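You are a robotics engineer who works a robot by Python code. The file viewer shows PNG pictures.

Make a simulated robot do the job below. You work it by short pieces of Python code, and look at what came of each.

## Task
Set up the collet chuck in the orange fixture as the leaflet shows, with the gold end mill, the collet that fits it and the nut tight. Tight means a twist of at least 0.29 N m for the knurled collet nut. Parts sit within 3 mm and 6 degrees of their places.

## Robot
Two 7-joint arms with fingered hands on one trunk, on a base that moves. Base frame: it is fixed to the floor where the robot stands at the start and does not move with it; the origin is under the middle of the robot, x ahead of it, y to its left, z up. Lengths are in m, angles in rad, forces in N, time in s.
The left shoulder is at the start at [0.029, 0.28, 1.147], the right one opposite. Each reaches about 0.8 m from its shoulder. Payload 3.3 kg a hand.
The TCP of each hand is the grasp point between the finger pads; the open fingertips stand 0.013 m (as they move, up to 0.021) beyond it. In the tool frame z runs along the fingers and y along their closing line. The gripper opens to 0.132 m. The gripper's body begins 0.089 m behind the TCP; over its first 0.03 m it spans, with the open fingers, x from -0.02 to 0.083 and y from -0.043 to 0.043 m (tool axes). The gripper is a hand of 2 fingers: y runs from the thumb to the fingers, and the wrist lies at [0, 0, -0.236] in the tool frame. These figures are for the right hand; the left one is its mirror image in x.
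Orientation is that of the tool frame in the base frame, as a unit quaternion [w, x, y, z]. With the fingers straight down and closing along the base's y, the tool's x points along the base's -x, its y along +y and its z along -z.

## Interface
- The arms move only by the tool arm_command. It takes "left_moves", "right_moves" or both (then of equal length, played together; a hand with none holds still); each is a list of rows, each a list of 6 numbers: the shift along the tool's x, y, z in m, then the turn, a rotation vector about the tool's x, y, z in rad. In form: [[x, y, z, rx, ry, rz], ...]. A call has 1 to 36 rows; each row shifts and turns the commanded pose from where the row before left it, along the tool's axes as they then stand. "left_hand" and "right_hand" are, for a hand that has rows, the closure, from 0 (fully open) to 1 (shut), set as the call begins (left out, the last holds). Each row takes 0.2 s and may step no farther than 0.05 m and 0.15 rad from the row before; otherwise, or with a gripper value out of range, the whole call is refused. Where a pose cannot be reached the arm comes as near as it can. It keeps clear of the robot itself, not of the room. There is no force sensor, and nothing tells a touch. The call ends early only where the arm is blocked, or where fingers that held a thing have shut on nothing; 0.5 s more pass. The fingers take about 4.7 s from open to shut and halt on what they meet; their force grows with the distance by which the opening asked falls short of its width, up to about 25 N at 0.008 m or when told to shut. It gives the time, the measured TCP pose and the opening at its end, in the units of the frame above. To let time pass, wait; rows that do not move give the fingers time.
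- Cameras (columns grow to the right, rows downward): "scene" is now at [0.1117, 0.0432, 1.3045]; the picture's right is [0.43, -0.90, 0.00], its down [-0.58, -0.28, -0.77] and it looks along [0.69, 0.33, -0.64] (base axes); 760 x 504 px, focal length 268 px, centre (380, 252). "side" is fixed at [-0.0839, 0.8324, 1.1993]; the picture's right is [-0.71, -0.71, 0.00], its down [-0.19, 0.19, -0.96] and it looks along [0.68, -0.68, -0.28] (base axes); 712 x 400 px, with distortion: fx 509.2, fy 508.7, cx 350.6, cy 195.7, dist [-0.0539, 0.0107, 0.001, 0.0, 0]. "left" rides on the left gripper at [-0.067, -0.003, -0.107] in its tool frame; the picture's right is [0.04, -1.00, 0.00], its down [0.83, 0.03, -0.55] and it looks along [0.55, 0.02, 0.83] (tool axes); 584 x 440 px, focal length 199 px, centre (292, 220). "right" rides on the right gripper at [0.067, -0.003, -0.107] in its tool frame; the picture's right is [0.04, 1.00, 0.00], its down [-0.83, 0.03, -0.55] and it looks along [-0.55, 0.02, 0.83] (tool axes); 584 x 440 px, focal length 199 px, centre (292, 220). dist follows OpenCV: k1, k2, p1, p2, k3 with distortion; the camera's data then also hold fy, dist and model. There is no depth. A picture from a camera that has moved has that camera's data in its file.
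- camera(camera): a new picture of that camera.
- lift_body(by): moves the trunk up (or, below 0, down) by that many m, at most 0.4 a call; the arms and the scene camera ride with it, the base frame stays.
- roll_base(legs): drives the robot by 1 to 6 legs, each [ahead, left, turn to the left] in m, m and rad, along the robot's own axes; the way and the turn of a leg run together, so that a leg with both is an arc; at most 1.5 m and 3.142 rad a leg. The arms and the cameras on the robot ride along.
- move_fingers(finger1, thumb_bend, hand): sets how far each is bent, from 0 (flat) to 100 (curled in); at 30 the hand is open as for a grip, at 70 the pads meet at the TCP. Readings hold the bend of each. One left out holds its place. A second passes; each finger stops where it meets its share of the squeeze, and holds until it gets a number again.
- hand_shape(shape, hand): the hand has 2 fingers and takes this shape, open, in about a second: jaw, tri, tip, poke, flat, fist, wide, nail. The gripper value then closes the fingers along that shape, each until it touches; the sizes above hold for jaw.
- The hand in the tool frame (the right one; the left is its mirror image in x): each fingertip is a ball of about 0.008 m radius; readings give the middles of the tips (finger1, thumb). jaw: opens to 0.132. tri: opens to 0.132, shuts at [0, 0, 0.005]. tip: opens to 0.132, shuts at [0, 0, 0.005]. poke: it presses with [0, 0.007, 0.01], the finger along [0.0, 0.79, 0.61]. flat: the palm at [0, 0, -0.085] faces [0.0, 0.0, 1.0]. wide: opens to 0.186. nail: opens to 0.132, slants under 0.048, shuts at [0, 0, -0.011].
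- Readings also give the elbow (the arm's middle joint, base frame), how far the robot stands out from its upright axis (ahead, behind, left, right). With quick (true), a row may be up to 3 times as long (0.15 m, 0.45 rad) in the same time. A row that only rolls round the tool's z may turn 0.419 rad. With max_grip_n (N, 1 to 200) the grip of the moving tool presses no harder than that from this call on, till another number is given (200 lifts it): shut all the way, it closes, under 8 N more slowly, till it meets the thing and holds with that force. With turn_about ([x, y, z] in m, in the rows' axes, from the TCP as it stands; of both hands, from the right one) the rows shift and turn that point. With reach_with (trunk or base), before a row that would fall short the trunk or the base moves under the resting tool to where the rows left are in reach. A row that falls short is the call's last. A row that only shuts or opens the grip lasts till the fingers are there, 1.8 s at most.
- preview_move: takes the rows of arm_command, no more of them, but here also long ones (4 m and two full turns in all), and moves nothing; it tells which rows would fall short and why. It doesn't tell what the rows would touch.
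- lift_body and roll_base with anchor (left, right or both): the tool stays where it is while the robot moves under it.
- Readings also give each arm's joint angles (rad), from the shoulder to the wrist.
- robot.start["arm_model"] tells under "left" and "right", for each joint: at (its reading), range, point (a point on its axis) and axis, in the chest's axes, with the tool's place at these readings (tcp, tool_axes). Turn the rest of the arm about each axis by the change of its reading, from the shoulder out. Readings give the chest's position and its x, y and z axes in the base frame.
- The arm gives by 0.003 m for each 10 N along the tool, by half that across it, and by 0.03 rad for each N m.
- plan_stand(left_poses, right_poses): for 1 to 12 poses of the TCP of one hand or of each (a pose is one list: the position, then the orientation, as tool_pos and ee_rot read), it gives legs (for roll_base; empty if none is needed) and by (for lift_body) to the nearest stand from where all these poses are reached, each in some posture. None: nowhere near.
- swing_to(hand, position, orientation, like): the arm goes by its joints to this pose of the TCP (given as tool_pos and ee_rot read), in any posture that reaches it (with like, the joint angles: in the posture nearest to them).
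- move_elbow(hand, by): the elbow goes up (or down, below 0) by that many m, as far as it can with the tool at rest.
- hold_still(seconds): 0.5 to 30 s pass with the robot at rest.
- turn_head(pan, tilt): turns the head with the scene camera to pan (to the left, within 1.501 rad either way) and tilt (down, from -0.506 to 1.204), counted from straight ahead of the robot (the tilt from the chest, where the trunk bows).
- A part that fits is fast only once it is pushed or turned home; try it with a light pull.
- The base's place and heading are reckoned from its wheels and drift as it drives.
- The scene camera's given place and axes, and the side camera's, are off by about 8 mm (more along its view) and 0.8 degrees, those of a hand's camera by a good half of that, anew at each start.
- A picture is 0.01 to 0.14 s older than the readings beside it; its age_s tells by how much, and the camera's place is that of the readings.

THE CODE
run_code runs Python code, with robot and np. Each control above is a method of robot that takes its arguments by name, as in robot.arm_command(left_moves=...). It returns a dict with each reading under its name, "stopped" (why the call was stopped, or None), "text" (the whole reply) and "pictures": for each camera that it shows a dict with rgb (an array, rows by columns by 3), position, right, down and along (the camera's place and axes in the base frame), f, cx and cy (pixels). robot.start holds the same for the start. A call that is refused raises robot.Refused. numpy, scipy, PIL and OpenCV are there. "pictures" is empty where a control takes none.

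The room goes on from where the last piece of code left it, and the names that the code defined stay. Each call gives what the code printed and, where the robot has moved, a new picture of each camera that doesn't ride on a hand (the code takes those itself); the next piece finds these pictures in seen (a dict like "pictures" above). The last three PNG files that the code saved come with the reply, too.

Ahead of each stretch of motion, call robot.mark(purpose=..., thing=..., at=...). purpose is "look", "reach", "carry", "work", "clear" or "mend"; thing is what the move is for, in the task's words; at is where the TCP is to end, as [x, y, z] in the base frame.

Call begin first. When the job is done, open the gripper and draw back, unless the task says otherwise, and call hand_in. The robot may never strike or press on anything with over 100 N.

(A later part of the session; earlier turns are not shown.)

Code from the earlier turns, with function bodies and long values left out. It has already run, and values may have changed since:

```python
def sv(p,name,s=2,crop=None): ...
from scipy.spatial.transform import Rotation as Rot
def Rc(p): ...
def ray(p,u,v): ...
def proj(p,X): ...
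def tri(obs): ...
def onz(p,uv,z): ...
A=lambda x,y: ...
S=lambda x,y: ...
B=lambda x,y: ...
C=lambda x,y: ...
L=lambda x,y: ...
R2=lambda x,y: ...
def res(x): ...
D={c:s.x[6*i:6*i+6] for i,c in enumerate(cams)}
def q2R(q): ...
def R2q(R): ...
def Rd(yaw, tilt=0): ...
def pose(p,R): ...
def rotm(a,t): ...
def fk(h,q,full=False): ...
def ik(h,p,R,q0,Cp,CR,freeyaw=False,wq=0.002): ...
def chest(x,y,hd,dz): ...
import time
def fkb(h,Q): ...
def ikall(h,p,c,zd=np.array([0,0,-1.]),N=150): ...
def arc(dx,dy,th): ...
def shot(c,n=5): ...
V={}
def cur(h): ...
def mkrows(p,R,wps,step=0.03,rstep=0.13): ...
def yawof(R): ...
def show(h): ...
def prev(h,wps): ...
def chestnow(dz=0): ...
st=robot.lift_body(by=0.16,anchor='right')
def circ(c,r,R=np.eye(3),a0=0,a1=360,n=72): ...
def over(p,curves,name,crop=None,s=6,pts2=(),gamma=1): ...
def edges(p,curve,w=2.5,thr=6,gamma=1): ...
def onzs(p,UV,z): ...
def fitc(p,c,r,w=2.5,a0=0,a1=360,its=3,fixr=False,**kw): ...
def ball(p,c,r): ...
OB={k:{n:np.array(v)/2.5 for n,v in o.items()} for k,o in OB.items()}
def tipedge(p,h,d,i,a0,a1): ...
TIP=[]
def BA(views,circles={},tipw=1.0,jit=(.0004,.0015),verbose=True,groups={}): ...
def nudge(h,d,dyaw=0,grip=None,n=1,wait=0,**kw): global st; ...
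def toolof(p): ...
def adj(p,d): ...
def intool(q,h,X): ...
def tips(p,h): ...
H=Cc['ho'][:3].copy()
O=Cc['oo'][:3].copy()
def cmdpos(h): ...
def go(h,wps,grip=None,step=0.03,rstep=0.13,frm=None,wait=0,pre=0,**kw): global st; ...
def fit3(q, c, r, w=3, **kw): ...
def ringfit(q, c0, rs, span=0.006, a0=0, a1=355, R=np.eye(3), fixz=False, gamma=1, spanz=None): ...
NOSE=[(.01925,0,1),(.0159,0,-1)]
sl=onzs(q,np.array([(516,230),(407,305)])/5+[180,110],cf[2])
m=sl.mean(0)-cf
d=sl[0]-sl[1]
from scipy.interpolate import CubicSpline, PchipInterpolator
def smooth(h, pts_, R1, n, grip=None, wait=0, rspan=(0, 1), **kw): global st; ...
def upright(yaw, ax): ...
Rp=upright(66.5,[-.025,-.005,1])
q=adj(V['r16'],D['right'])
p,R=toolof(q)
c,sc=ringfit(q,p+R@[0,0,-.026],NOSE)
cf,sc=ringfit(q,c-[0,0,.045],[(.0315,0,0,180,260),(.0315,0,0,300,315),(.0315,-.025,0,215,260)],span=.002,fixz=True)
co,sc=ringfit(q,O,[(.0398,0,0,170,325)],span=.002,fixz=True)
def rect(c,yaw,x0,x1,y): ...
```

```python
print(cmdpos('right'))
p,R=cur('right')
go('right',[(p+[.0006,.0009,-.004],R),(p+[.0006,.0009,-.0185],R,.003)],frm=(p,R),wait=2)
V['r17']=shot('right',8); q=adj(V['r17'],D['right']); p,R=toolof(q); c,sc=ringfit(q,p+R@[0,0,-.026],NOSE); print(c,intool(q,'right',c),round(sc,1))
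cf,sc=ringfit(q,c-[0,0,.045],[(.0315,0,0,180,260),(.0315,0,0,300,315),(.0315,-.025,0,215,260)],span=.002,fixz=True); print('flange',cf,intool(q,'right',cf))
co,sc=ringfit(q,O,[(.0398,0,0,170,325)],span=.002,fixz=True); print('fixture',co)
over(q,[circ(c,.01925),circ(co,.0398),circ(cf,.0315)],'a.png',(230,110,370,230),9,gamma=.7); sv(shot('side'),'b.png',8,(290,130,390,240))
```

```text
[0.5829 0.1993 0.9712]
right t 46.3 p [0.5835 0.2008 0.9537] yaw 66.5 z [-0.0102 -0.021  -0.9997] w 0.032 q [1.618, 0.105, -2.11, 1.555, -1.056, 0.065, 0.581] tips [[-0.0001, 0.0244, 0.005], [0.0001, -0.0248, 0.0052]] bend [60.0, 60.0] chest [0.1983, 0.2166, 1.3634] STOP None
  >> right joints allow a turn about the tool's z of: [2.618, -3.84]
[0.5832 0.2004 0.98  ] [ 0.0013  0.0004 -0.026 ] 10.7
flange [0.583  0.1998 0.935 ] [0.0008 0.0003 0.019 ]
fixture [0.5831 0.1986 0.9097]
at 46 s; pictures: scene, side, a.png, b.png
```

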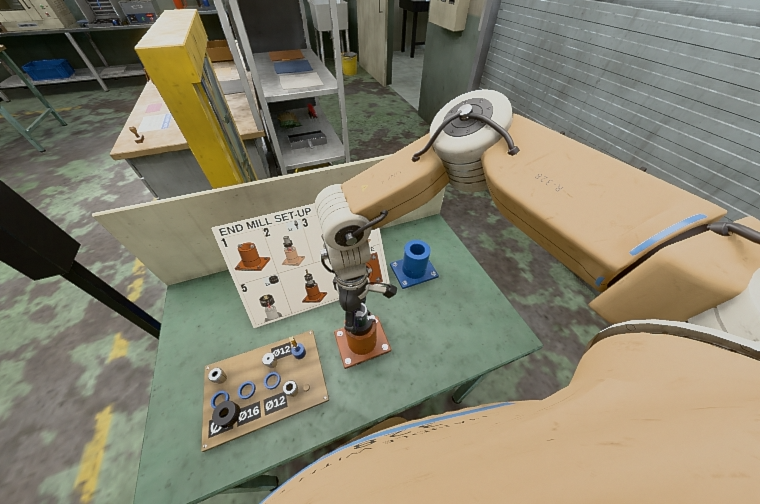

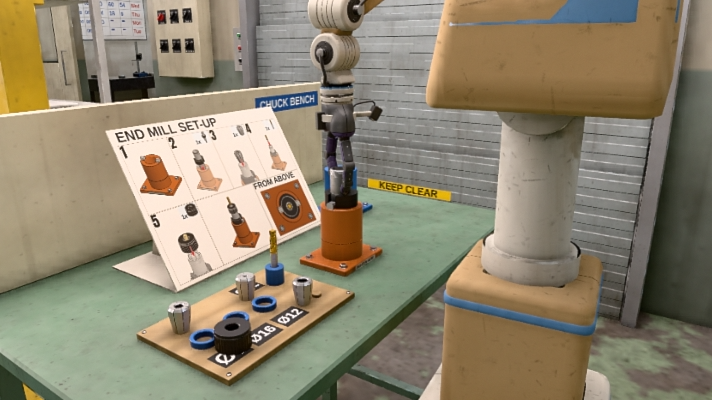

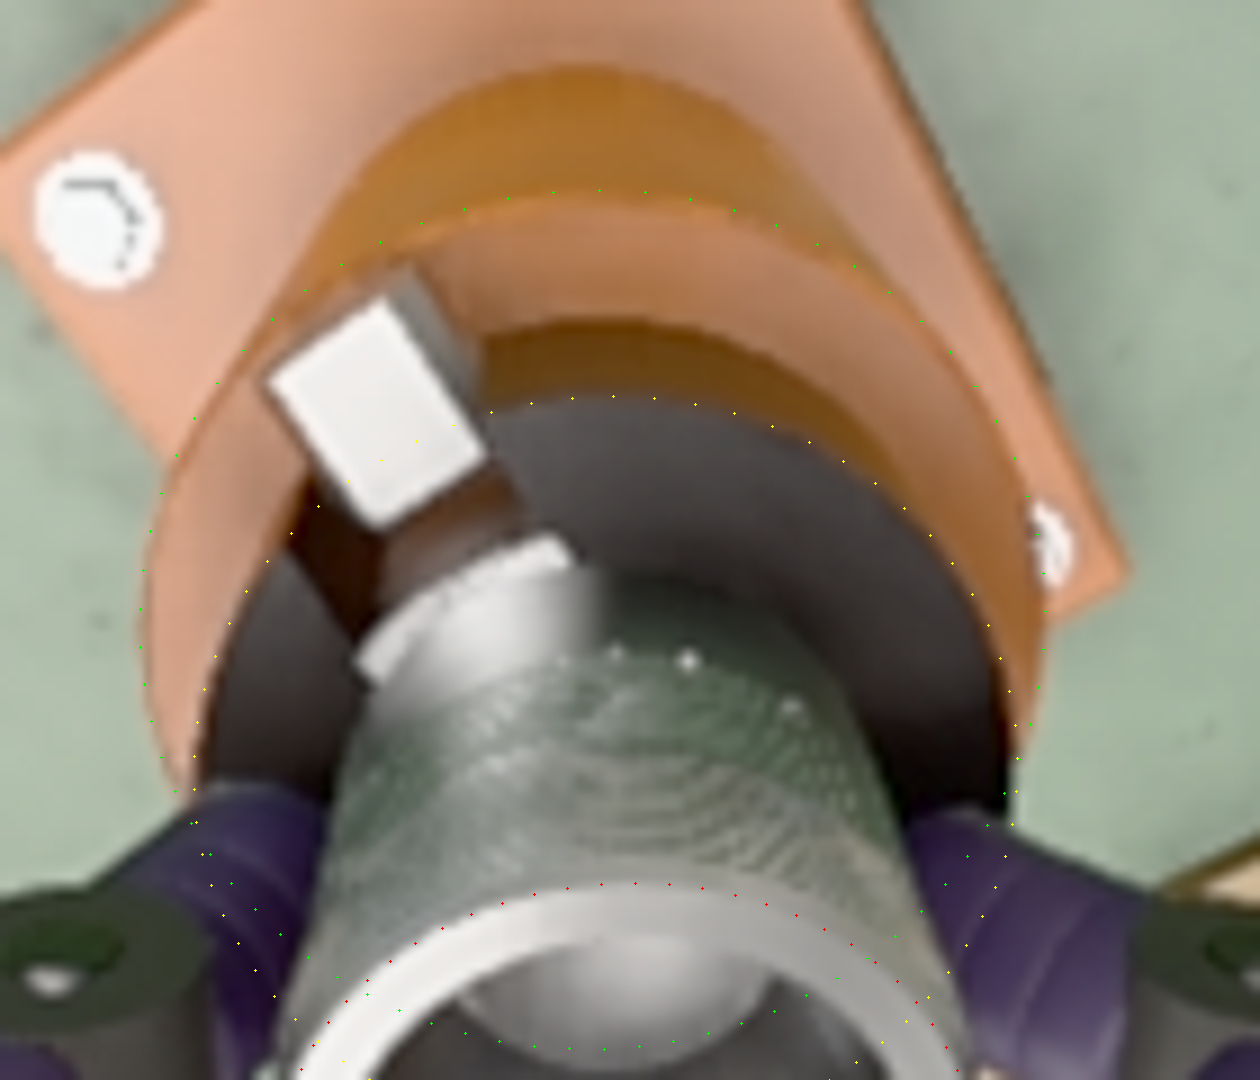

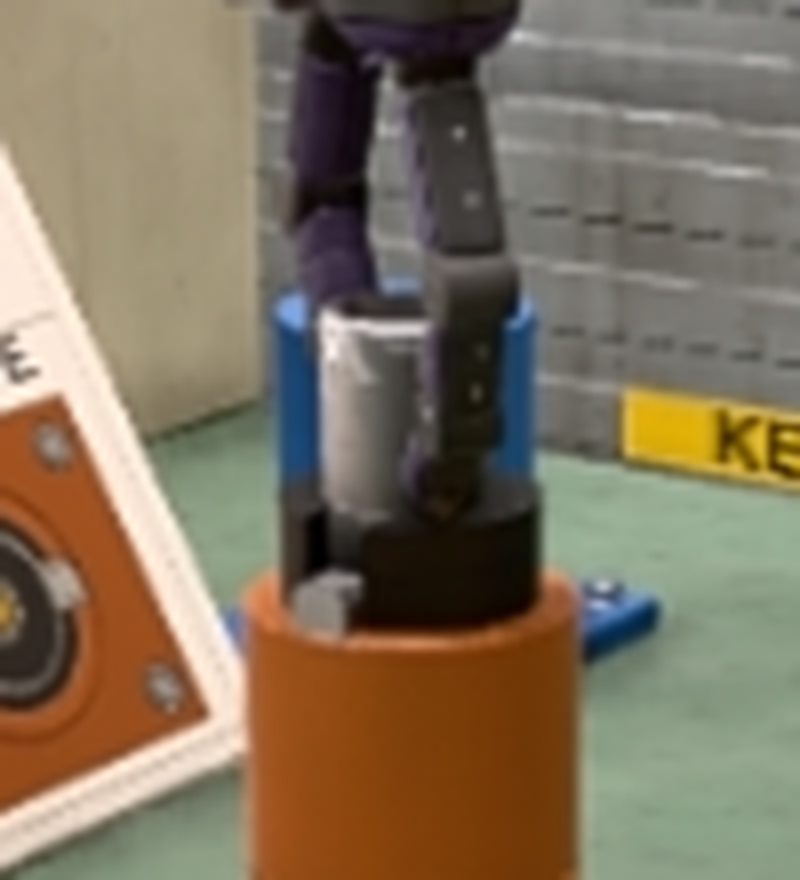

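```python
robot.mark(purpose='work',thing='collet chuck',at=[O[0],O[1],.951])
nudge('right',[0,-.0012,-.0025],wait=1)
robot.mark(purpose='clear',thing='collet chuck',at=[.575,.125,1.04])
nudge('right',[0,0,0],grip=0.45)
smooth('right',[[O[0],O[1]-.002,1.0],[O[0]-.002,O[1]-.025,1.03],[.575,.125,1.04]],Rd(95),9)
V['r18']=shot('right',8); q=adj(V['r18'],D['right']); c,sc=ringfit(q,[O[0],O[1],.98],NOSE); print(c,sc)
c,sc=ringfit(q,np.array([O[0],O[1],.98]),NOSE,fixz=True); print(c,sc)
over(q,[circ(c,.01925)],'a.png',(210,170,380,310),7,gamma=.7); V['d18']=shot('side'); sv(V['d18'],'b.png',8,(290,130,390,240))
LP=[[.544,.557,.84],[.458,.524,.825],[.575,.365,.89],[.583,.199,1.1],[.583,.199,.98]]
def chest2(x,y,hd,z): return np.array([x,y+.002,z]),Rot.from_euler('z',hd,degrees=True).as_matrix()
for z in [1.36,1.28]:
  c=chest2(.229,.053,10.7,z)
  for p in LP:
    Qs,m=ikall('left',p,c,N=500); el=fkb('left',Qs)[2][:,3]@c[1].T+c[0]; print(z,p)
    for lo_ in np.arange(-2.6,2.6,.52):
        k=np.where((Qs[:,2]>=lo_)&(Qs[:,2]<lo_+.52))[0]
        if len(k): i=k[0]; print('   ',Qs[i,:6].round(2),'m %.2f'%m[i],el[i].round(2))
show('left')
```

```text
right t 46.8 p [0.5836 0.2007 0.9534] yaw 66.5 z [-0.0102 -0.021  -0.9997] w 0.032 q [1.618, 0.106, -2.11, 1.555, -1.054, 0.063, 0.579] tips [[-0.0001, 0.0244, 0.005], [0.0001, -0.0248, 0.0052]] bend [60.0, 60.0] chest [0.1979, 0.219, 1.3626] STOP None
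  >> right joints allow a turn about the tool's z of: [2.618, -3.84]
right t 48.2 p [0.5843 0.1992 0.9493] yaw 66.3 z [-0.0102 -0.021  -0.9997] w 0.0729 q [1.609, 0.105, -2.115, 1.546, -1.051, 0.061, 0.574] tips [[-0.0004, 0.045, 0.0049], [0.0006, -0.0439, 0.0049]] bend [47.0, 48.0] chest [0.1981, 0.2189, 1.3626] STOP None
  >> right joints allow a turn about the tool's z of: [2.618, -3.84]
right t 50.6 p [0.5759 0.1241 1.042 ] yaw 95.2 z [-0.0058  0.0026 -1.    ] w 0.0725 q [1.897, 0.405, -2.107, 2.002, -1.082, 0.11, 0.171] tips [[-0.0004, 0.045, 0.0049], [-0.0002, -0.0444, 0.0051]] bend [48.0, 48.0] chest [0.1971, 0.2178, 1.3626] STOP None
  >> right joints allow a turn about the tool's z of: [2.793, -3.316]
[0.5826 0.2015 0.9788] 10.880087565643695
[0.5827 0.2006 0.98  ] 10.834048438523041
1.36 [0.544, 0.557, 0.84]
    [ 1.25  0.67 -2.09  0.97 -0.83  0.16] m 0.48 [0.39 0.53 1.27]
    [ 1.21  0.68 -1.97  0.94 -0.9   0.11] m 0.57 [0.38 0.53 1.27]
    [ 1.05  0.69 -1.55  0.84 -1.08 -0.08] m 0.39 [0.37 0.53 1.24]
    [ 0.87  0.66 -1.02  0.74 -1.21 -0.41] m 0.25 [0.36 0.52 1.22]
    [ 0.63  0.51 -0.15  0.73 -1.22 -1.03] m 0.24 [0.34 0.5  1.17]
    [ 0.47  0.3   0.35  0.95 -0.89 -1.45] m 0.56 [0.32 0.45 1.13]
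    [ 0.7   0.03  0.54  0.79  1.15 -1.22] m 0.31 [0.39 0.39 1.15]
    [ 1.05 -0.01  1.52  0.75  1.2  -0.37] m 0.26 [0.44 0.4  1.22]
    [1.23 0.03 2.05 0.89 1.   0.01] m 0.43 [0.45 0.41 1.25]
    [1.25 0.04 2.11 0.91 0.97 0.05] m 0.44 [0.45 0.42 1.26]
1.36 [0.458, 0.524, 0.825]
    [ 1.21  0.9  -2.09  1.46 -0.75 -0.14] m 0.48 [0.33 0.58 1.28]
    [ 1.12  0.93 -1.93  1.45 -0.83 -0.18] m 0.64 [0.32 0.58 1.27]
    [ 0.88  0.95 -1.51  1.41 -0.99 -0.29] m 0.47 [0.3  0.58 1.24]
    [ 0.57  0.9  -0.95  1.36 -1.19 -0.48] m 0.28 [0.27 0.56 1.2 ]
    [ 0.37  0.77 -0.5   1.31 -1.35 -0.7 ] m 0.12 [0.26 0.54 1.17]
    [ 0.18  0.08  0.2   1.39  1.06 -1.62] m 0.39 [0.27 0.38 1.08]
    [ 0.18  0.09  0.67  1.4  -1.05 -1.62] m 0.39 [0.26 0.39 1.08]
    [ 0.86 -0.25  1.43  1.32  1.31 -0.64] m 0.15 [0.42 0.33 1.18]
    [ 1.21 -0.16  2.08  1.42  0.97 -0.27] m 0.24 [0.46 0.36 1.25]
    [ 1.3  -0.09  2.27  1.45  0.83 -0.18] m 0.30 [0.47 0.38 1.27]
1.36 [0.575, 0.365, 0.89]
    [ 1.42  0.4  -2.08  1.38 -0.99 -0.03] m 0.48 [0.45 0.47 1.31]
    [ 1.42  0.4  -2.08  1.38 -0.99 -0.03] m 0.47 [0.45 0.47 1.31]
    [ 1.15  0.46 -1.54  1.28 -1.3  -0.31] m 0.16 [0.42 0.48 1.25]
    [ 0.45  0.07 -0.53  1.32  1.18 -1.87] m 0.14 [0.34 0.37 1.11]
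    [ 0.3  -0.03 -0.1   1.5   0.02 -1.8 ] m 0.20 [0.31 0.34 1.09]
    [ 0.3  -0.06  0.01  1.49 -0.26 -1.81] m 0.20 [0.31 0.34 1.09]
1.36 [0.583, 0.199, 1.1]
    [ 2.04 -0.01 -2.09  1.61 -1.02  0.45] m 0.39 [0.46 0.35 1.48]
    [ 2.02 -0.   -2.06  1.6  -1.07  0.43] m 0.40 [0.46 0.36 1.48]
1.36 [0.583, 0.199, 0.98]
    [ 1.67 -0.03 -2.09  1.45 -1.06  0.17] m 0.37 [0.49 0.35 1.38]
    [ 1.66 -0.03 -2.07  1.44 -1.08  0.15] m 0.38 [0.49 0.35 1.37]
1.28 [0.544, 0.557, 0.84]
    [ 1.5   0.81 -2.11  1.27 -0.99  0.12] m 0.46 [0.37 0.56 1.25]
    [ 1.48  0.81 -2.07  1.26 -1.01  0.11] m 0.46 [0.37 0.56 1.25]
    [ 1.2   0.85 -1.5   1.16 -1.28 -0.14] m 0.18 [0.35 0.56 1.21]
    [ 0.98  0.8  -1.02  1.07 -1.46 -0.39] m 0.00 [0.35 0.56 1.17]
    [ 0.46  0.27 -0.    1.29  0.9  -1.89] m 0.12 [0.33 0.44 1.04]
    [ 0.41  0.16  0.36  1.41 -0.03 -1.85] m 0.16 [0.32 0.41 1.03]
    [ 0.45  0.12  0.52  1.38 -0.45 -1.86] m 0.15 [0.33 0.41 1.03]
    [ 1.22 -0.11  1.54  1.1   1.4  -0.3 ] m 0.06 [0.47 0.38 1.18]
    [ 1.47 -0.06  2.07  1.24  1.06  0.07] m 0.34 [0.48 0.39 1.24]
    [ 1.53 -0.03  2.2   1.28  0.96  0.14] m 0.37 [0.48 0.4  1.26]
1.28 [0.458, 0.524, 0.825]
    [ 1.49  1.03 -2.15  1.73 -0.93 -0.14] m 0.41 [0.32 0.6  1.25]
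    [ 1.44  1.04 -2.07  1.72 -0.97 -0.15] m 0.49 [0.31 0.6  1.25]
    [ 1.09  1.08 -1.54  1.69 -1.19 -0.26] m 0.27 [0.29 0.6  1.21]
    [ 0.76  1.04 -1.03  1.64 -1.4  -0.39] m 0.07 [0.27 0.59 1.17]
    [ 0.1   0.32 -0.    1.73  0.9  -1.98] m 0.02 [0.23 0.43 1.01]
    [ 0.11  0.04  0.46  1.79 -0.03 -1.92] m 0.09 [0.25 0.37 1.  ]
    [ 0.14  0.    0.53  1.79 -0.19 -1.92] m 0.08 [0.25 0.36 1.  ]
    [ 1.42 -0.21  2.05  1.71  1.08 -0.2 ] m 0.20 [0.48 0.35 1.23]
    [ 1.56 -0.12  2.27  1.74  0.88 -0.12] m 0.28 [0.48 0.37 1.26]
1.28 [0.575, 0.365, 0.89]
    [ 1.67  0.44 -2.14  1.6  -1.04  0.08] m 0.42 [0.44 0.48 1.29]
    [ 1.63  0.46 -2.07  1.59 -1.1   0.05] m 0.37 [0.44 0.49 1.29]
    [ 1.34  0.51 -1.56  1.5  -1.46 -0.19] m 0.01 [0.43 0.5  1.22]
1.28 [0.583, 0.199, 1.1]
    [ 2.25 -0.01 -2.09  1.59 -1.02  0.67] m 0.39 [0.43 0.35 1.45]
    [ 2.24 -0.01 -2.07  1.59 -1.06  0.66] m 0.40 [0.43 0.35 1.45]
1.28 [0.583, 0.199, 0.98]
    [ 1.91 -0.01 -2.08  1.58 -1.05  0.34] m 0.39 [0.47 0.36 1.37]
    [ 1.9  -0.01 -2.06  1.57 -1.08  0.33] m 0.39 [0.47 0.36 1.36]
left t 50.6 p [0.3825 0.6311 1.2738] yaw 16.6 z [-0.0017 -0.0023 -1.    ] w 0.1319 q [-0.168, 2.553, 0.457, 2.112, -1.021, 0.846, -2.016] tips [[0.0002, 0.0731, 0.0057], [0.0001, -0.0747, 0.0054]] bend [30.0, 30.0] chest [0.1971, 0.2178, 1.3626] STOP None
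  >> right joints allow a turn about the tool's z of: [2.793, -3.316]
at 51 s; pictures: scene, side, a.png, b.png
```

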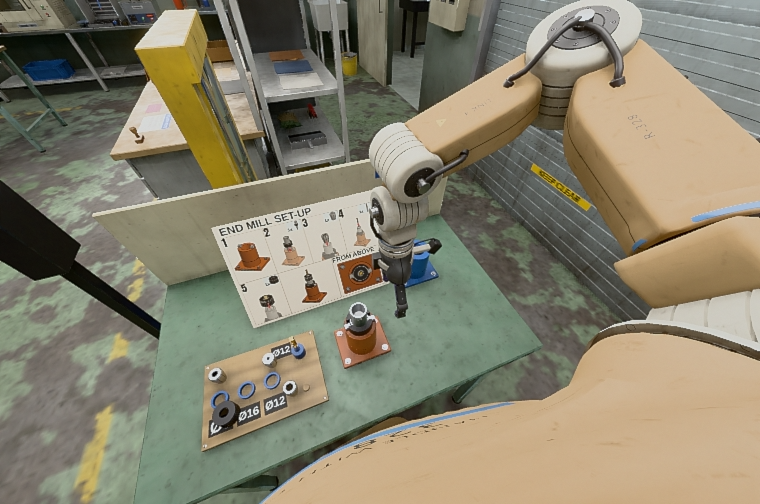

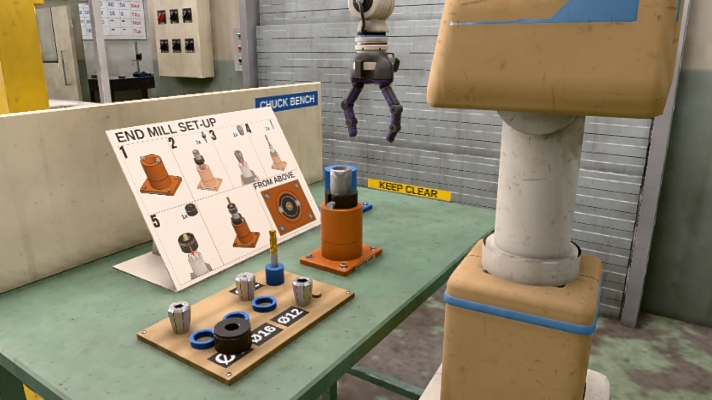

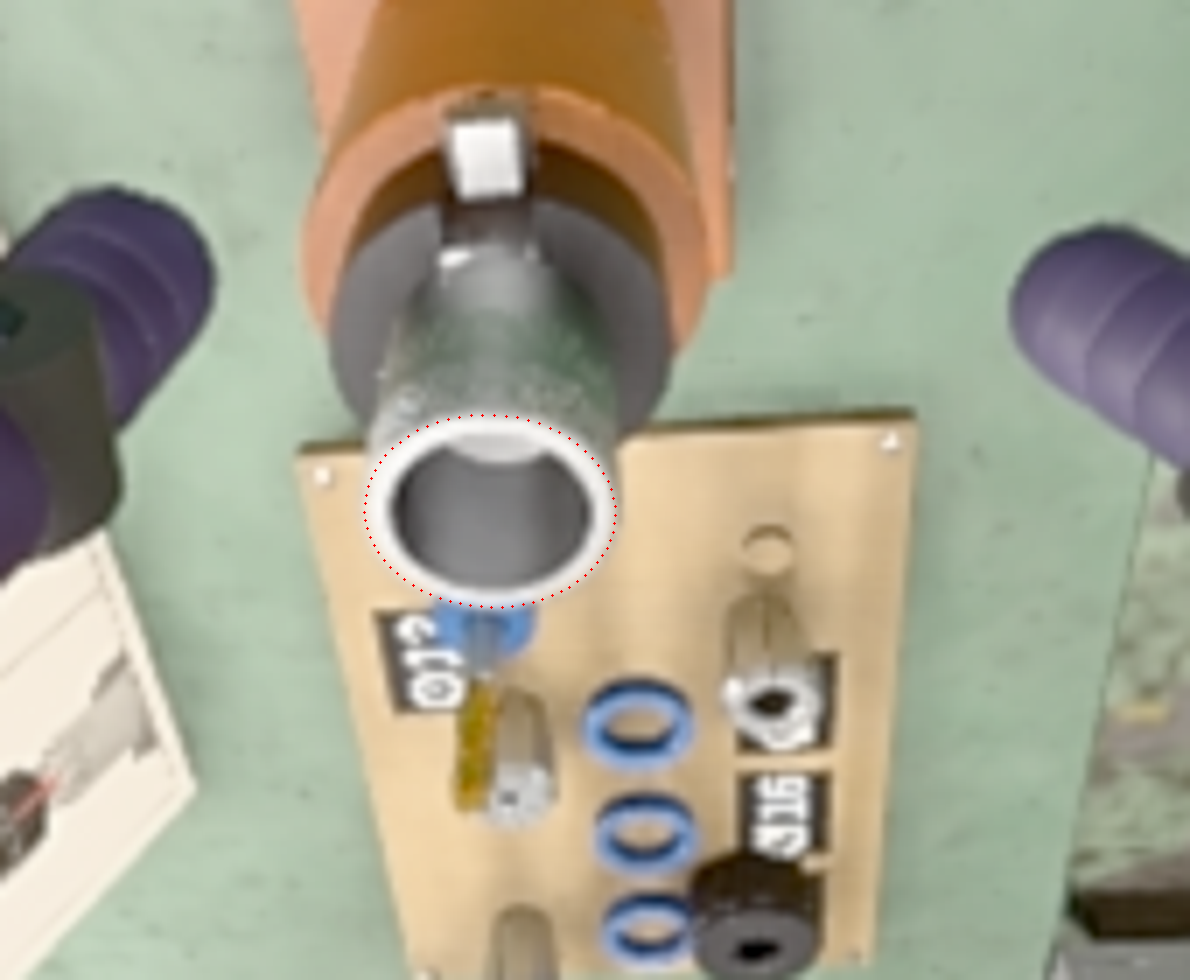

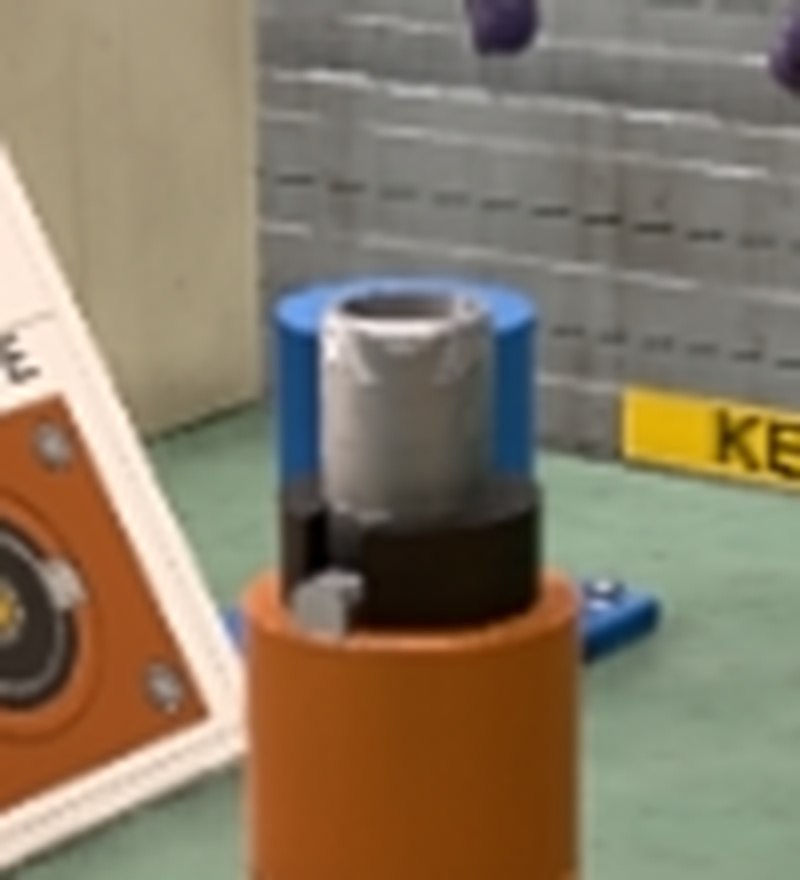

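```python
x,y,hd=st['robot x, y, heading']; d=Rot.from_euler('z',-hd).as_matrix()[:2,:2]@(np.array([.226,.055])-[x,y]); leg=arc(d[0],d[1],np.radians(10.7)-hd); print(leg)
robot.mark(purpose='reach',thing='collet that fits the end mill',at=[.544,.557,.84])
st=robot.roll_base(legs=[leg]); show('left'); print(st['robot x, y, heading'],st['right_tool_pos'])
V['l20']=shot('left'); V['r20']=shot('right',8); V['s20']=shot('scene')
c=chestnow(); q0=np.array(st['left_joint angles'])
for yaw in [115,25,-65]:
    for p,g in [([.53,.555,.97],[1.6,.8,-2.09,1.3,-1,.2,0]),([.583,.199,1.0],[1.67,0,-2.09,1.45,-1,.2,0])]:
        best=min((ik('left',p,Rd(yaw),np.array(g[:6]+[j]),*c) for j in(-2,0,2)),key=lambda a:a[1]); print(yaw,p,best[0].round(2),round(best[1],4))
        if p[1]>.5:
            T,Rt,ps,ax=fkb('left',q0+np.linspace(0,1,7)[:,None]*(best[0]-q0)); print(np.c_[T@c[1].T+c[0],Rt[:,:,2]@c[1].T,ps[:,3]@c[1].T+c[0]].round(2))
sv(V['r20'],'a.png',2); sv(V['l20'],'b.png',2)
```

```text
[-0.00836226387483321, -0.1634694094611343, -0.10624977003660674]
left t 52.5 p [0.4564 0.4418 1.2741] yaw 10.1 z [-0.0018 -0.0022 -1.    ] w 0.1319 q [-0.166, 2.553, 0.457, 2.112, -1.021, 0.846, -2.016] tips [[0.0002, 0.0731, 0.0057], [0.0001, -0.0747, 0.0054]] bend [30.0, 30.0] chest [0.2281, 0.0521, 1.3636] STOP None
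[0.2252, 0.0518, 0.174] [0.5926, -0.0833, 1.0403]
115 [0.53, 0.555, 0.97] [ 1.65  0.92 -2.13  1.46 -1.08  0.1  -0.76] 0.0
[[ 0.46  0.44  1.28  0.    0.   -1.    0.24  0.49  1.61]
 [ 0.45  0.54  1.27  0.24 -0.12 -0.96  0.16  0.55  1.56]
 [ 0.44  0.6   1.21  0.38 -0.23 -0.9   0.13  0.59  1.48]
 [ 0.45  0.59  1.11  0.38 -0.34 -0.86  0.14  0.61  1.4 ]
 [ 0.48  0.54  1.03  0.26 -0.41 -0.87  0.2   0.62  1.34]
 [ 0.5   0.51  0.97  0.1  -0.32 -0.94  0.28  0.61  1.33]
 [ 0.53  0.56  0.97  0.    0.   -1.    0.35  0.58  1.37]]
115 [0.583, 0.199, 1.0] [ 1.74 -0.01 -2.1   1.51 -1.04  0.2   0.21] 0.0
25 [0.53, 0.555, 0.97] [ 1.65  0.92 -2.13  1.46 -1.08  0.1  -2.33] 0.0
[[ 0.46  0.44  1.28  0.    0.   -1.    0.24  0.49  1.61]
 [ 0.45  0.54  1.27  0.24 -0.12 -0.96  0.16  0.55  1.56]
 [ 0.44  0.6   1.21  0.38 -0.22 -0.9   0.13  0.59  1.48]
 [ 0.45  0.59  1.11  0.38 -0.34 -0.86  0.14  0.61  1.4 ]
 [ 0.48  0.54  1.03  0.26 -0.41 -0.87  0.2   0.62  1.34]
 [ 0.5   0.51  0.97  0.1  -0.32 -0.94  0.28  0.61  1.33]
 [ 0.53  0.56  0.97  0.   -0.   -1.    0.35  0.58  1.37]]
25 [0.583, 0.199, 1.0] [ 1.73 -0.01 -2.1   1.51 -1.05  0.19 -1.36] 0.0
-65 [0.53, 0.555, 0.97] [ 1.65  0.92 -2.13  1.46 -1.08  0.1   2.38] 0.0
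[[ 0.46  0.44  1.28  0.    0.   -1.    0.24  0.49  1.61]
 [ 0.45  0.54  1.27  0.24 -0.12 -0.96  0.16  0.55  1.56]
 [ 0.44  0.6   1.21  0.38 -0.22 -0.9   0.13  0.59  1.48]
 [ 0.45  0.59  1.11  0.38 -0.34 -0.86  0.14  0.61  1.4 ]
 [ 0.48  0.54  1.03  0.26 -0.41 -0.87  0.2   0.62  1.34]
 [ 0.5   0.51  0.97  0.1  -0.32 -0.94  0.28  0.61  1.33]
 [ 0.53  0.56  0.97 -0.   -0.   -1.    0.35  0.58  1.37]]
-65 [0.583, 0.199, 1.0] [ 1.84 -0.07 -2.28  1.55 -0.85  0.28 -2.83] 0.0
at 52 s; pictures: scene, side, a.png, b.png
```

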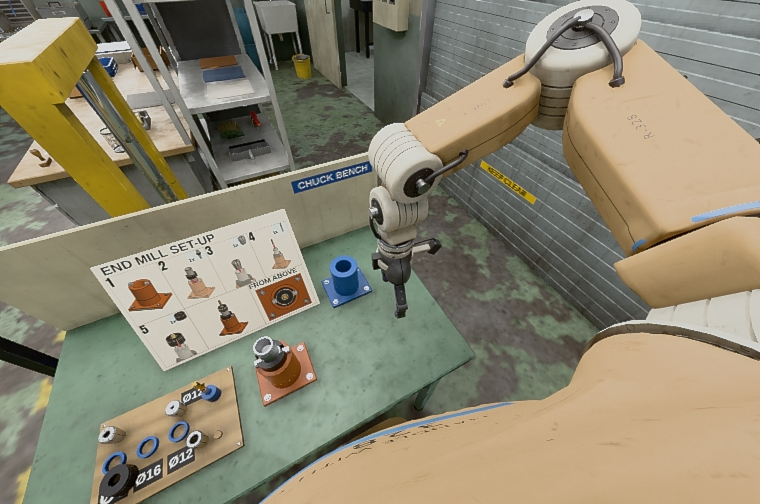

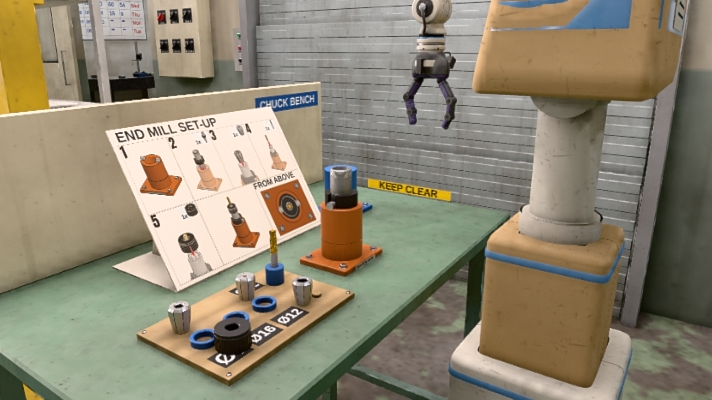

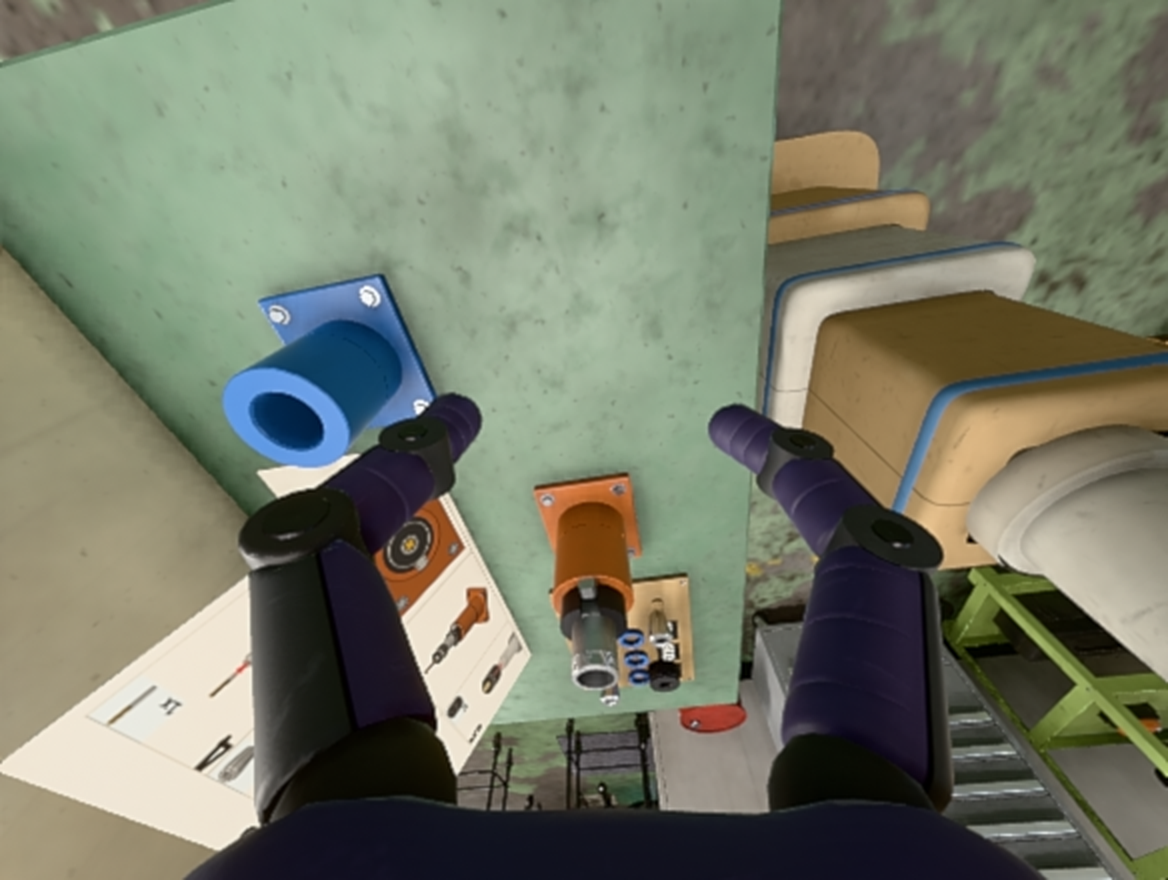

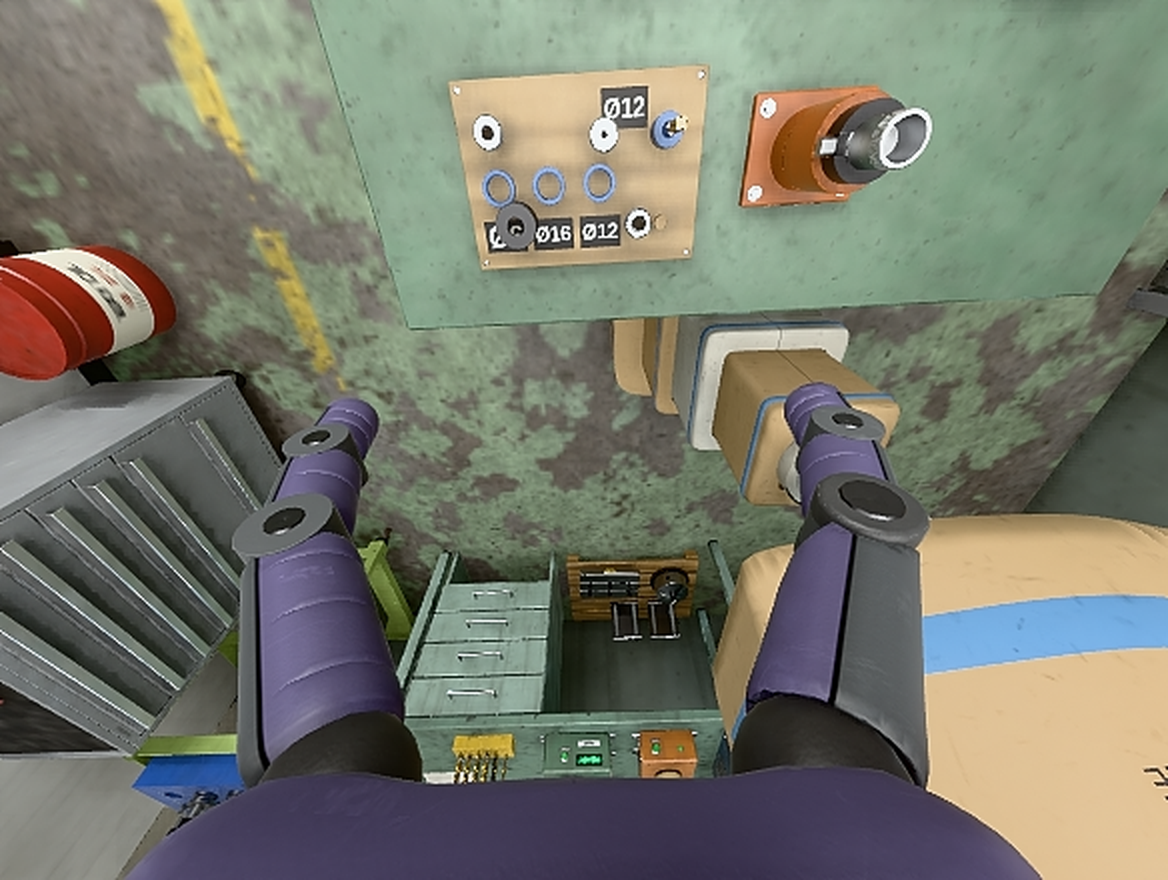

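```python
st=robot.swing_to(hand='left',position=[.535,.553,.98],orientation=R2q(Rd(70)),like=[1.66,.9,-2.13,1.45,-1.08,.12,-1.55]); show('left')
V['l21']=shot('left'); sv(V['l21'],'a.png',2.5); sv(V['l20'],'b.png',5,(190,20,480,180))
```

```text
left t 56.9 p [0.5348 0.5525 0.9808] yaw 70.0 z [-0.0033 -0.0023 -1.    ] w 0.1319 q [1.669, 0.923, -2.079, 1.484, -1.143, 0.094, -1.531] tips [[0.0002, 0.0731, 0.0057], [0.0001, -0.0747, 0.0054]] bend [30.0, 30.0] chest [0.2277, 0.055, 1.363] STOP None
at 57 s; pictures: scene, side, a.png, b.png
```

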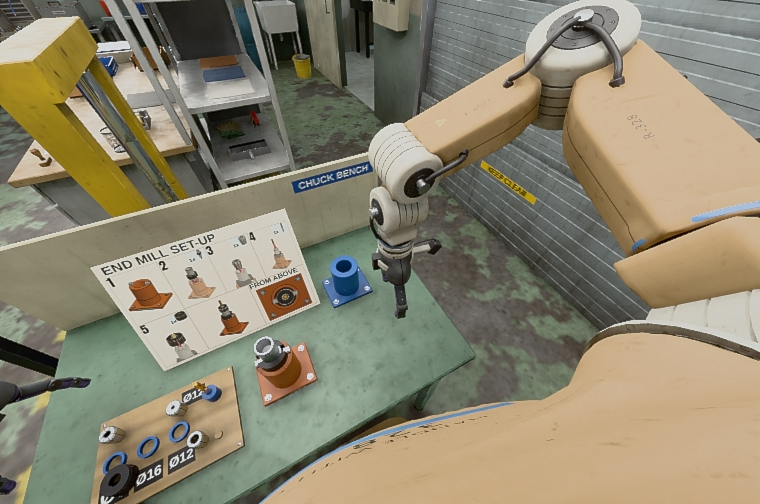

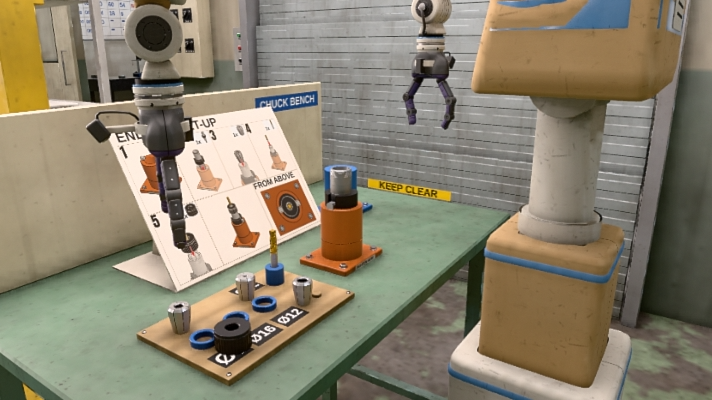

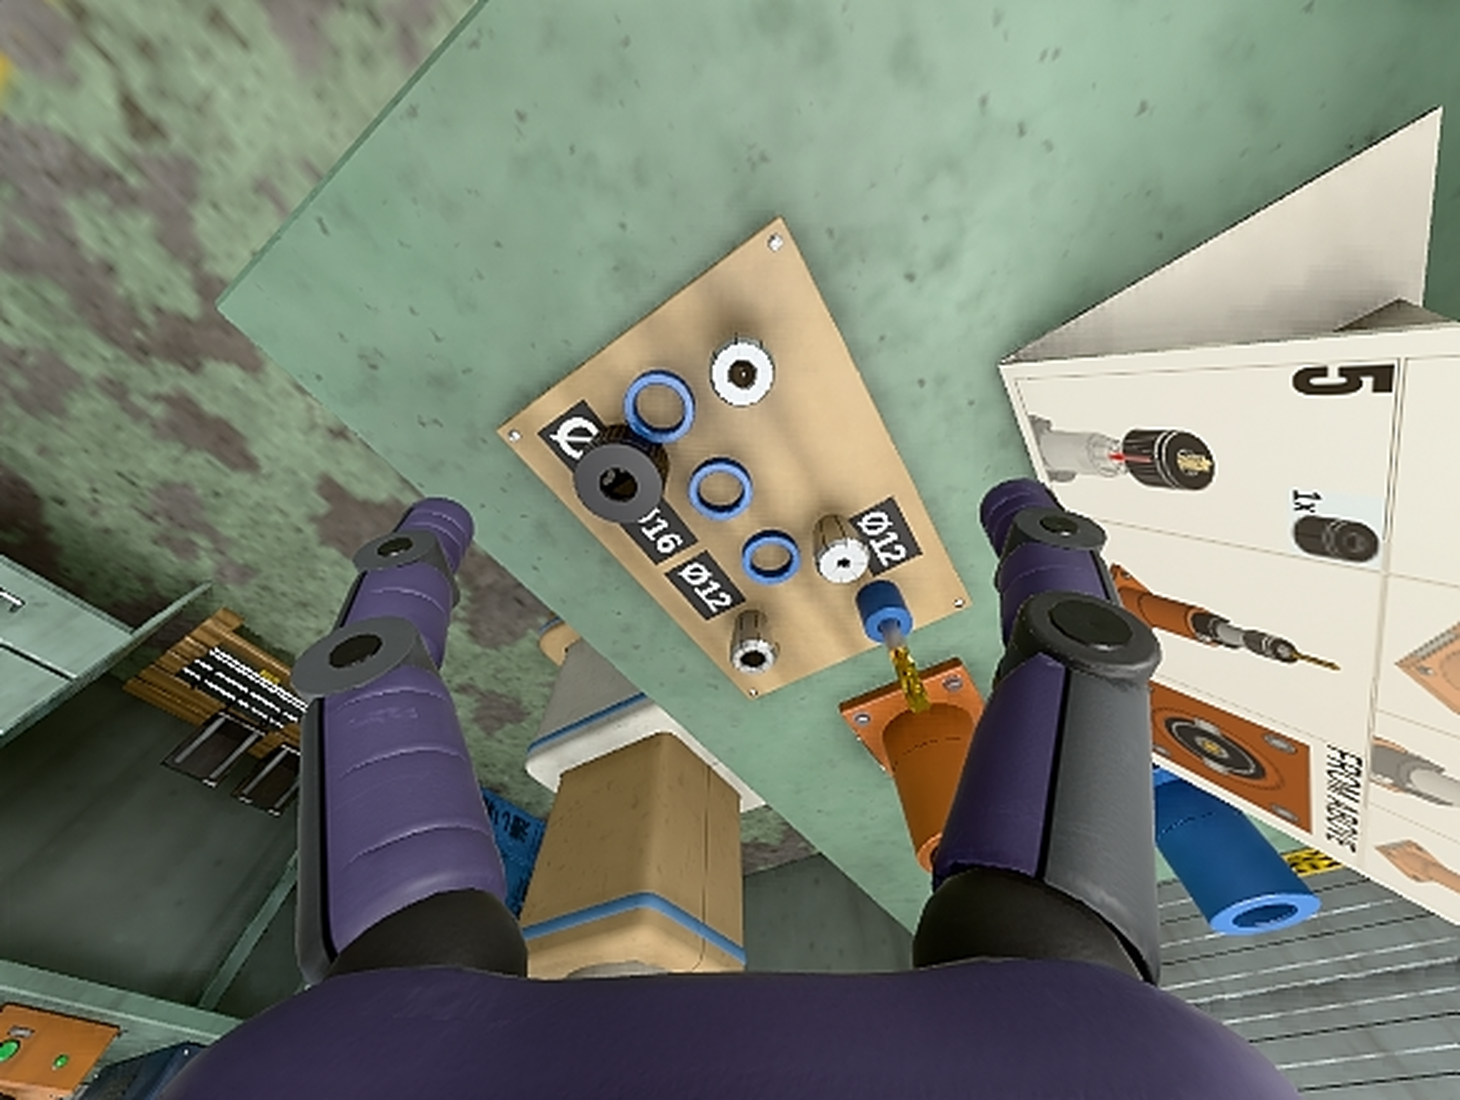

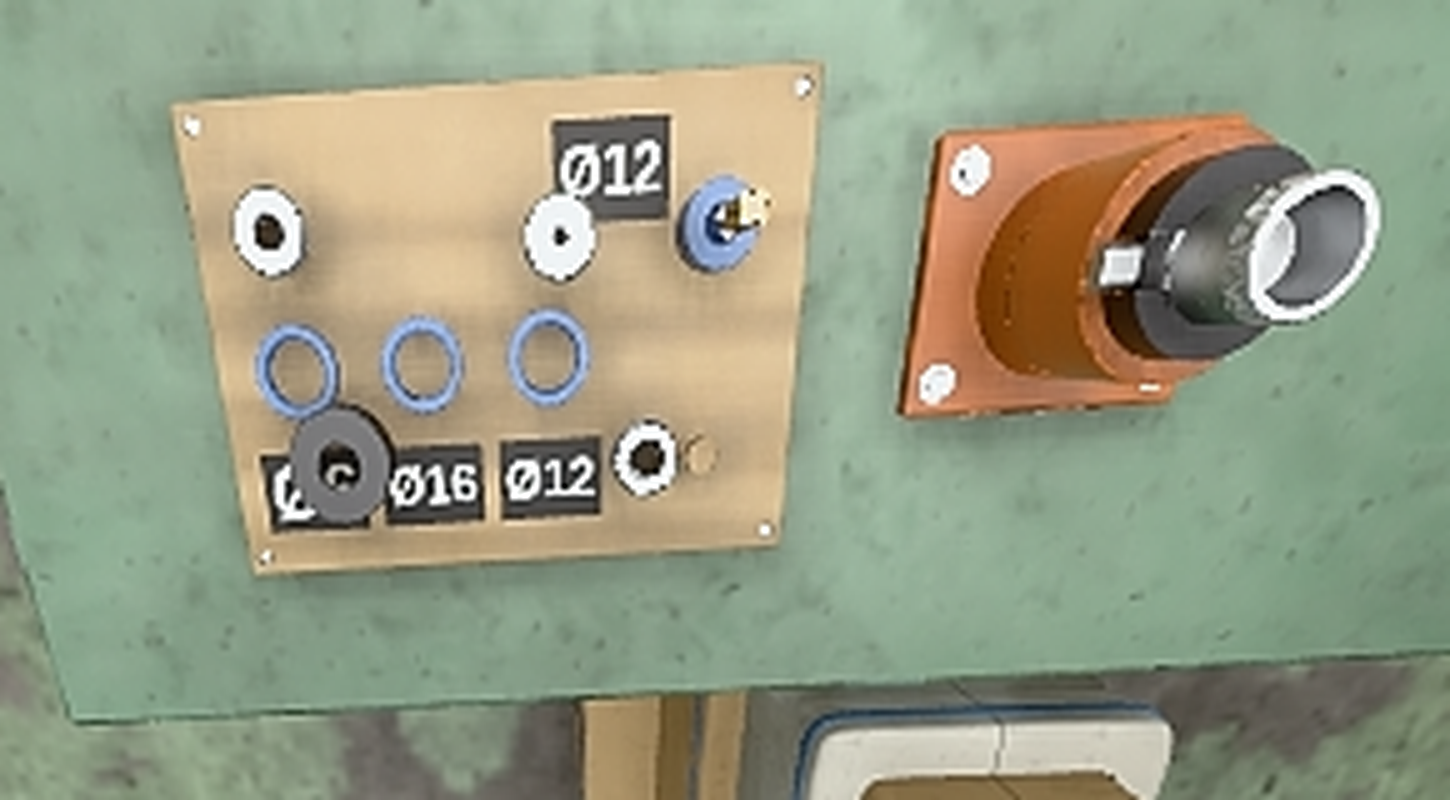

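```python
OB['l21']={n:np.array(v)/2.5 for n,v in dict(tBL=(775,242),tFL=(515,435),tFR=(753,692),tBR=(959,603),colM=(742.5,374),colS=(843,563),colL=(754,658),nut=(618,483),oFL=(862,719),oBL=(954,683),tabFL=(221,307),lfBL=(1000,365)).items()}
OB['l20']={n:np.array(v)/5+[190,20] for n,v in dict(tBL=(192,125),tBR=(804,85),tFL=(267,557),tFR=(765,529),colM=(267,231),colS=(561,236),colL=(647,458),nut=(339,465),pin=(701,456),oBL=(971,169),oFL=(937,383),keyL=(1120,265),mill=(753,207),tabFL=(74,720),nose=(1316,246)).items()}
OB['r20']={n:np.array(v)/2 for n,v in dict(bBR=(279,315),bFR=(370,296),oBR=(547,500),oFR=(619,489),nose=(595,677),lfBL=(531,655),tabFL=(737,703)).items()}
OB['r18']={n:np.array(v)/7+[210,170] for n,v in dict(nose=(490,515),keyR=(487,157),tBR=(323,476),tFR=(890,441),colL=(771,703),nut=(757,950)).items()}
OB['d0']['nose']=np.array([400,305])/8+[290,130]
TIP.append(('l21','left',0,np.array([(474,524),(470,510),(459,501),(471,541)])/2.5))
TIP.append(('l21','left',1,np.array([(980,510),(984,494),(996,483),(984,528)])/2.5))
old=['r1','r2','r3','r4','r5','r7','r18','s1','s2']
t=time.time(); Dc,X,Cc,Q=BA(old+['d0','l20','l21','r20'],dict(oo=[.58,.198,.912,.04],ho=[*H,.0195]),jit=(.0006,.0015),groups={k:'a' for k in old}); print(time.time()-t)
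D.update(Dc); W2=dict(X)
for n in ['colM','colS','colL','nut','mill','nose','tBL','tFL','tFR','pin']: print(n,X[n])
q=adj(V['l21'],D['left']); cs=[]
for n,r0 in [('colM',.006),('colS',.003),('colL',.008),('nut',.009),('colM',.0165),('nut',.025)]:
    c,r,_,sd=fitc(q,X[n],r0,w=1.5); print(n,c,'dia %.1f'%(2000*r),sd); cs.append(circ(c,r))
over(q,cs+[ball(q,t,.008) for t in tips(q,'left')],'a.png',(150,120,430,290),5)
```

```text
cost 111.98455667261555 [('r1', 'keyR', array([0.7, 1. ])), ('r2', 'oFR', array([0.1, 1.1])), ('r4', 'keyR', array([1., 0.])), ('r4', 'tBR', array([-0.4,  0.9])), ('r20', 'tabFL', array([-0.1, -0.9]))]
left [ 0.0012  0.0007  0.0025  0.0001  0.0092 -0.0089] [0.0009 0.0009 0.001  0.0021 0.0026 0.002 ]
right [-0.0029 -0.0006  0.0029  0.0002 -0.0012  0.0022] [0.0008 0.0007 0.0008 0.0014 0.0016 0.0019]
scene [ 0.005  -0.0037 -0.0184 -0.0068  0.0085  0.0056] [0.0024 0.0023 0.0014 0.0037 0.0039 0.0027]
side [ 0.0019  0.0063 -0.0001 -0.0017 -0.0052  0.0076] [0.0021 0.0026 0.0017 0.0029 0.0025 0.0027]
{'oo': array([0.5837, 0.198 , 0.9111, 0.0397]), 'ho': array([ 0.7956, -0.0028,  0.9806,  0.0194])} {'a': array([ 0.0005, -0.001 ,  0.0013])}
13.130380153656006
colM [0.5437 0.5547 0.8479]
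colS [0.5602 0.4325 0.8484]
colL [0.4846 0.3775 0.8472]
nut [0.4583 0.522  0.8364]
mill [0.5754 0.3639 0.904 ]
nose [0.5837 0.198  0.9814]
tBL [0.577  0.5959 0.8098]
tFL [0.4064 0.5617 0.8085]
tFR [0.4584 0.3026 0.8087]
pin [0.4874 0.3462 0.8127]
colM [0.5437 0.5542 0.8479] dia 13.2 0.00035656953604116826
colS [0.5605 0.432  0.8484] dia 7.0 0.0003534177051512946
colL [0.4842 0.3764 0.8472] dia 16.0 0.000318242692358194
nut [0.4579 0.5208 0.8364] dia 20.7 0.0002697613627288742
colM [0.5436 0.554  0.8479] dia 27.7 0.00018686298896225688
nut [0.4578 0.5208 0.8364] dia 48.6 0.0002990191507752108
at 57 s; pictures: a.png
```

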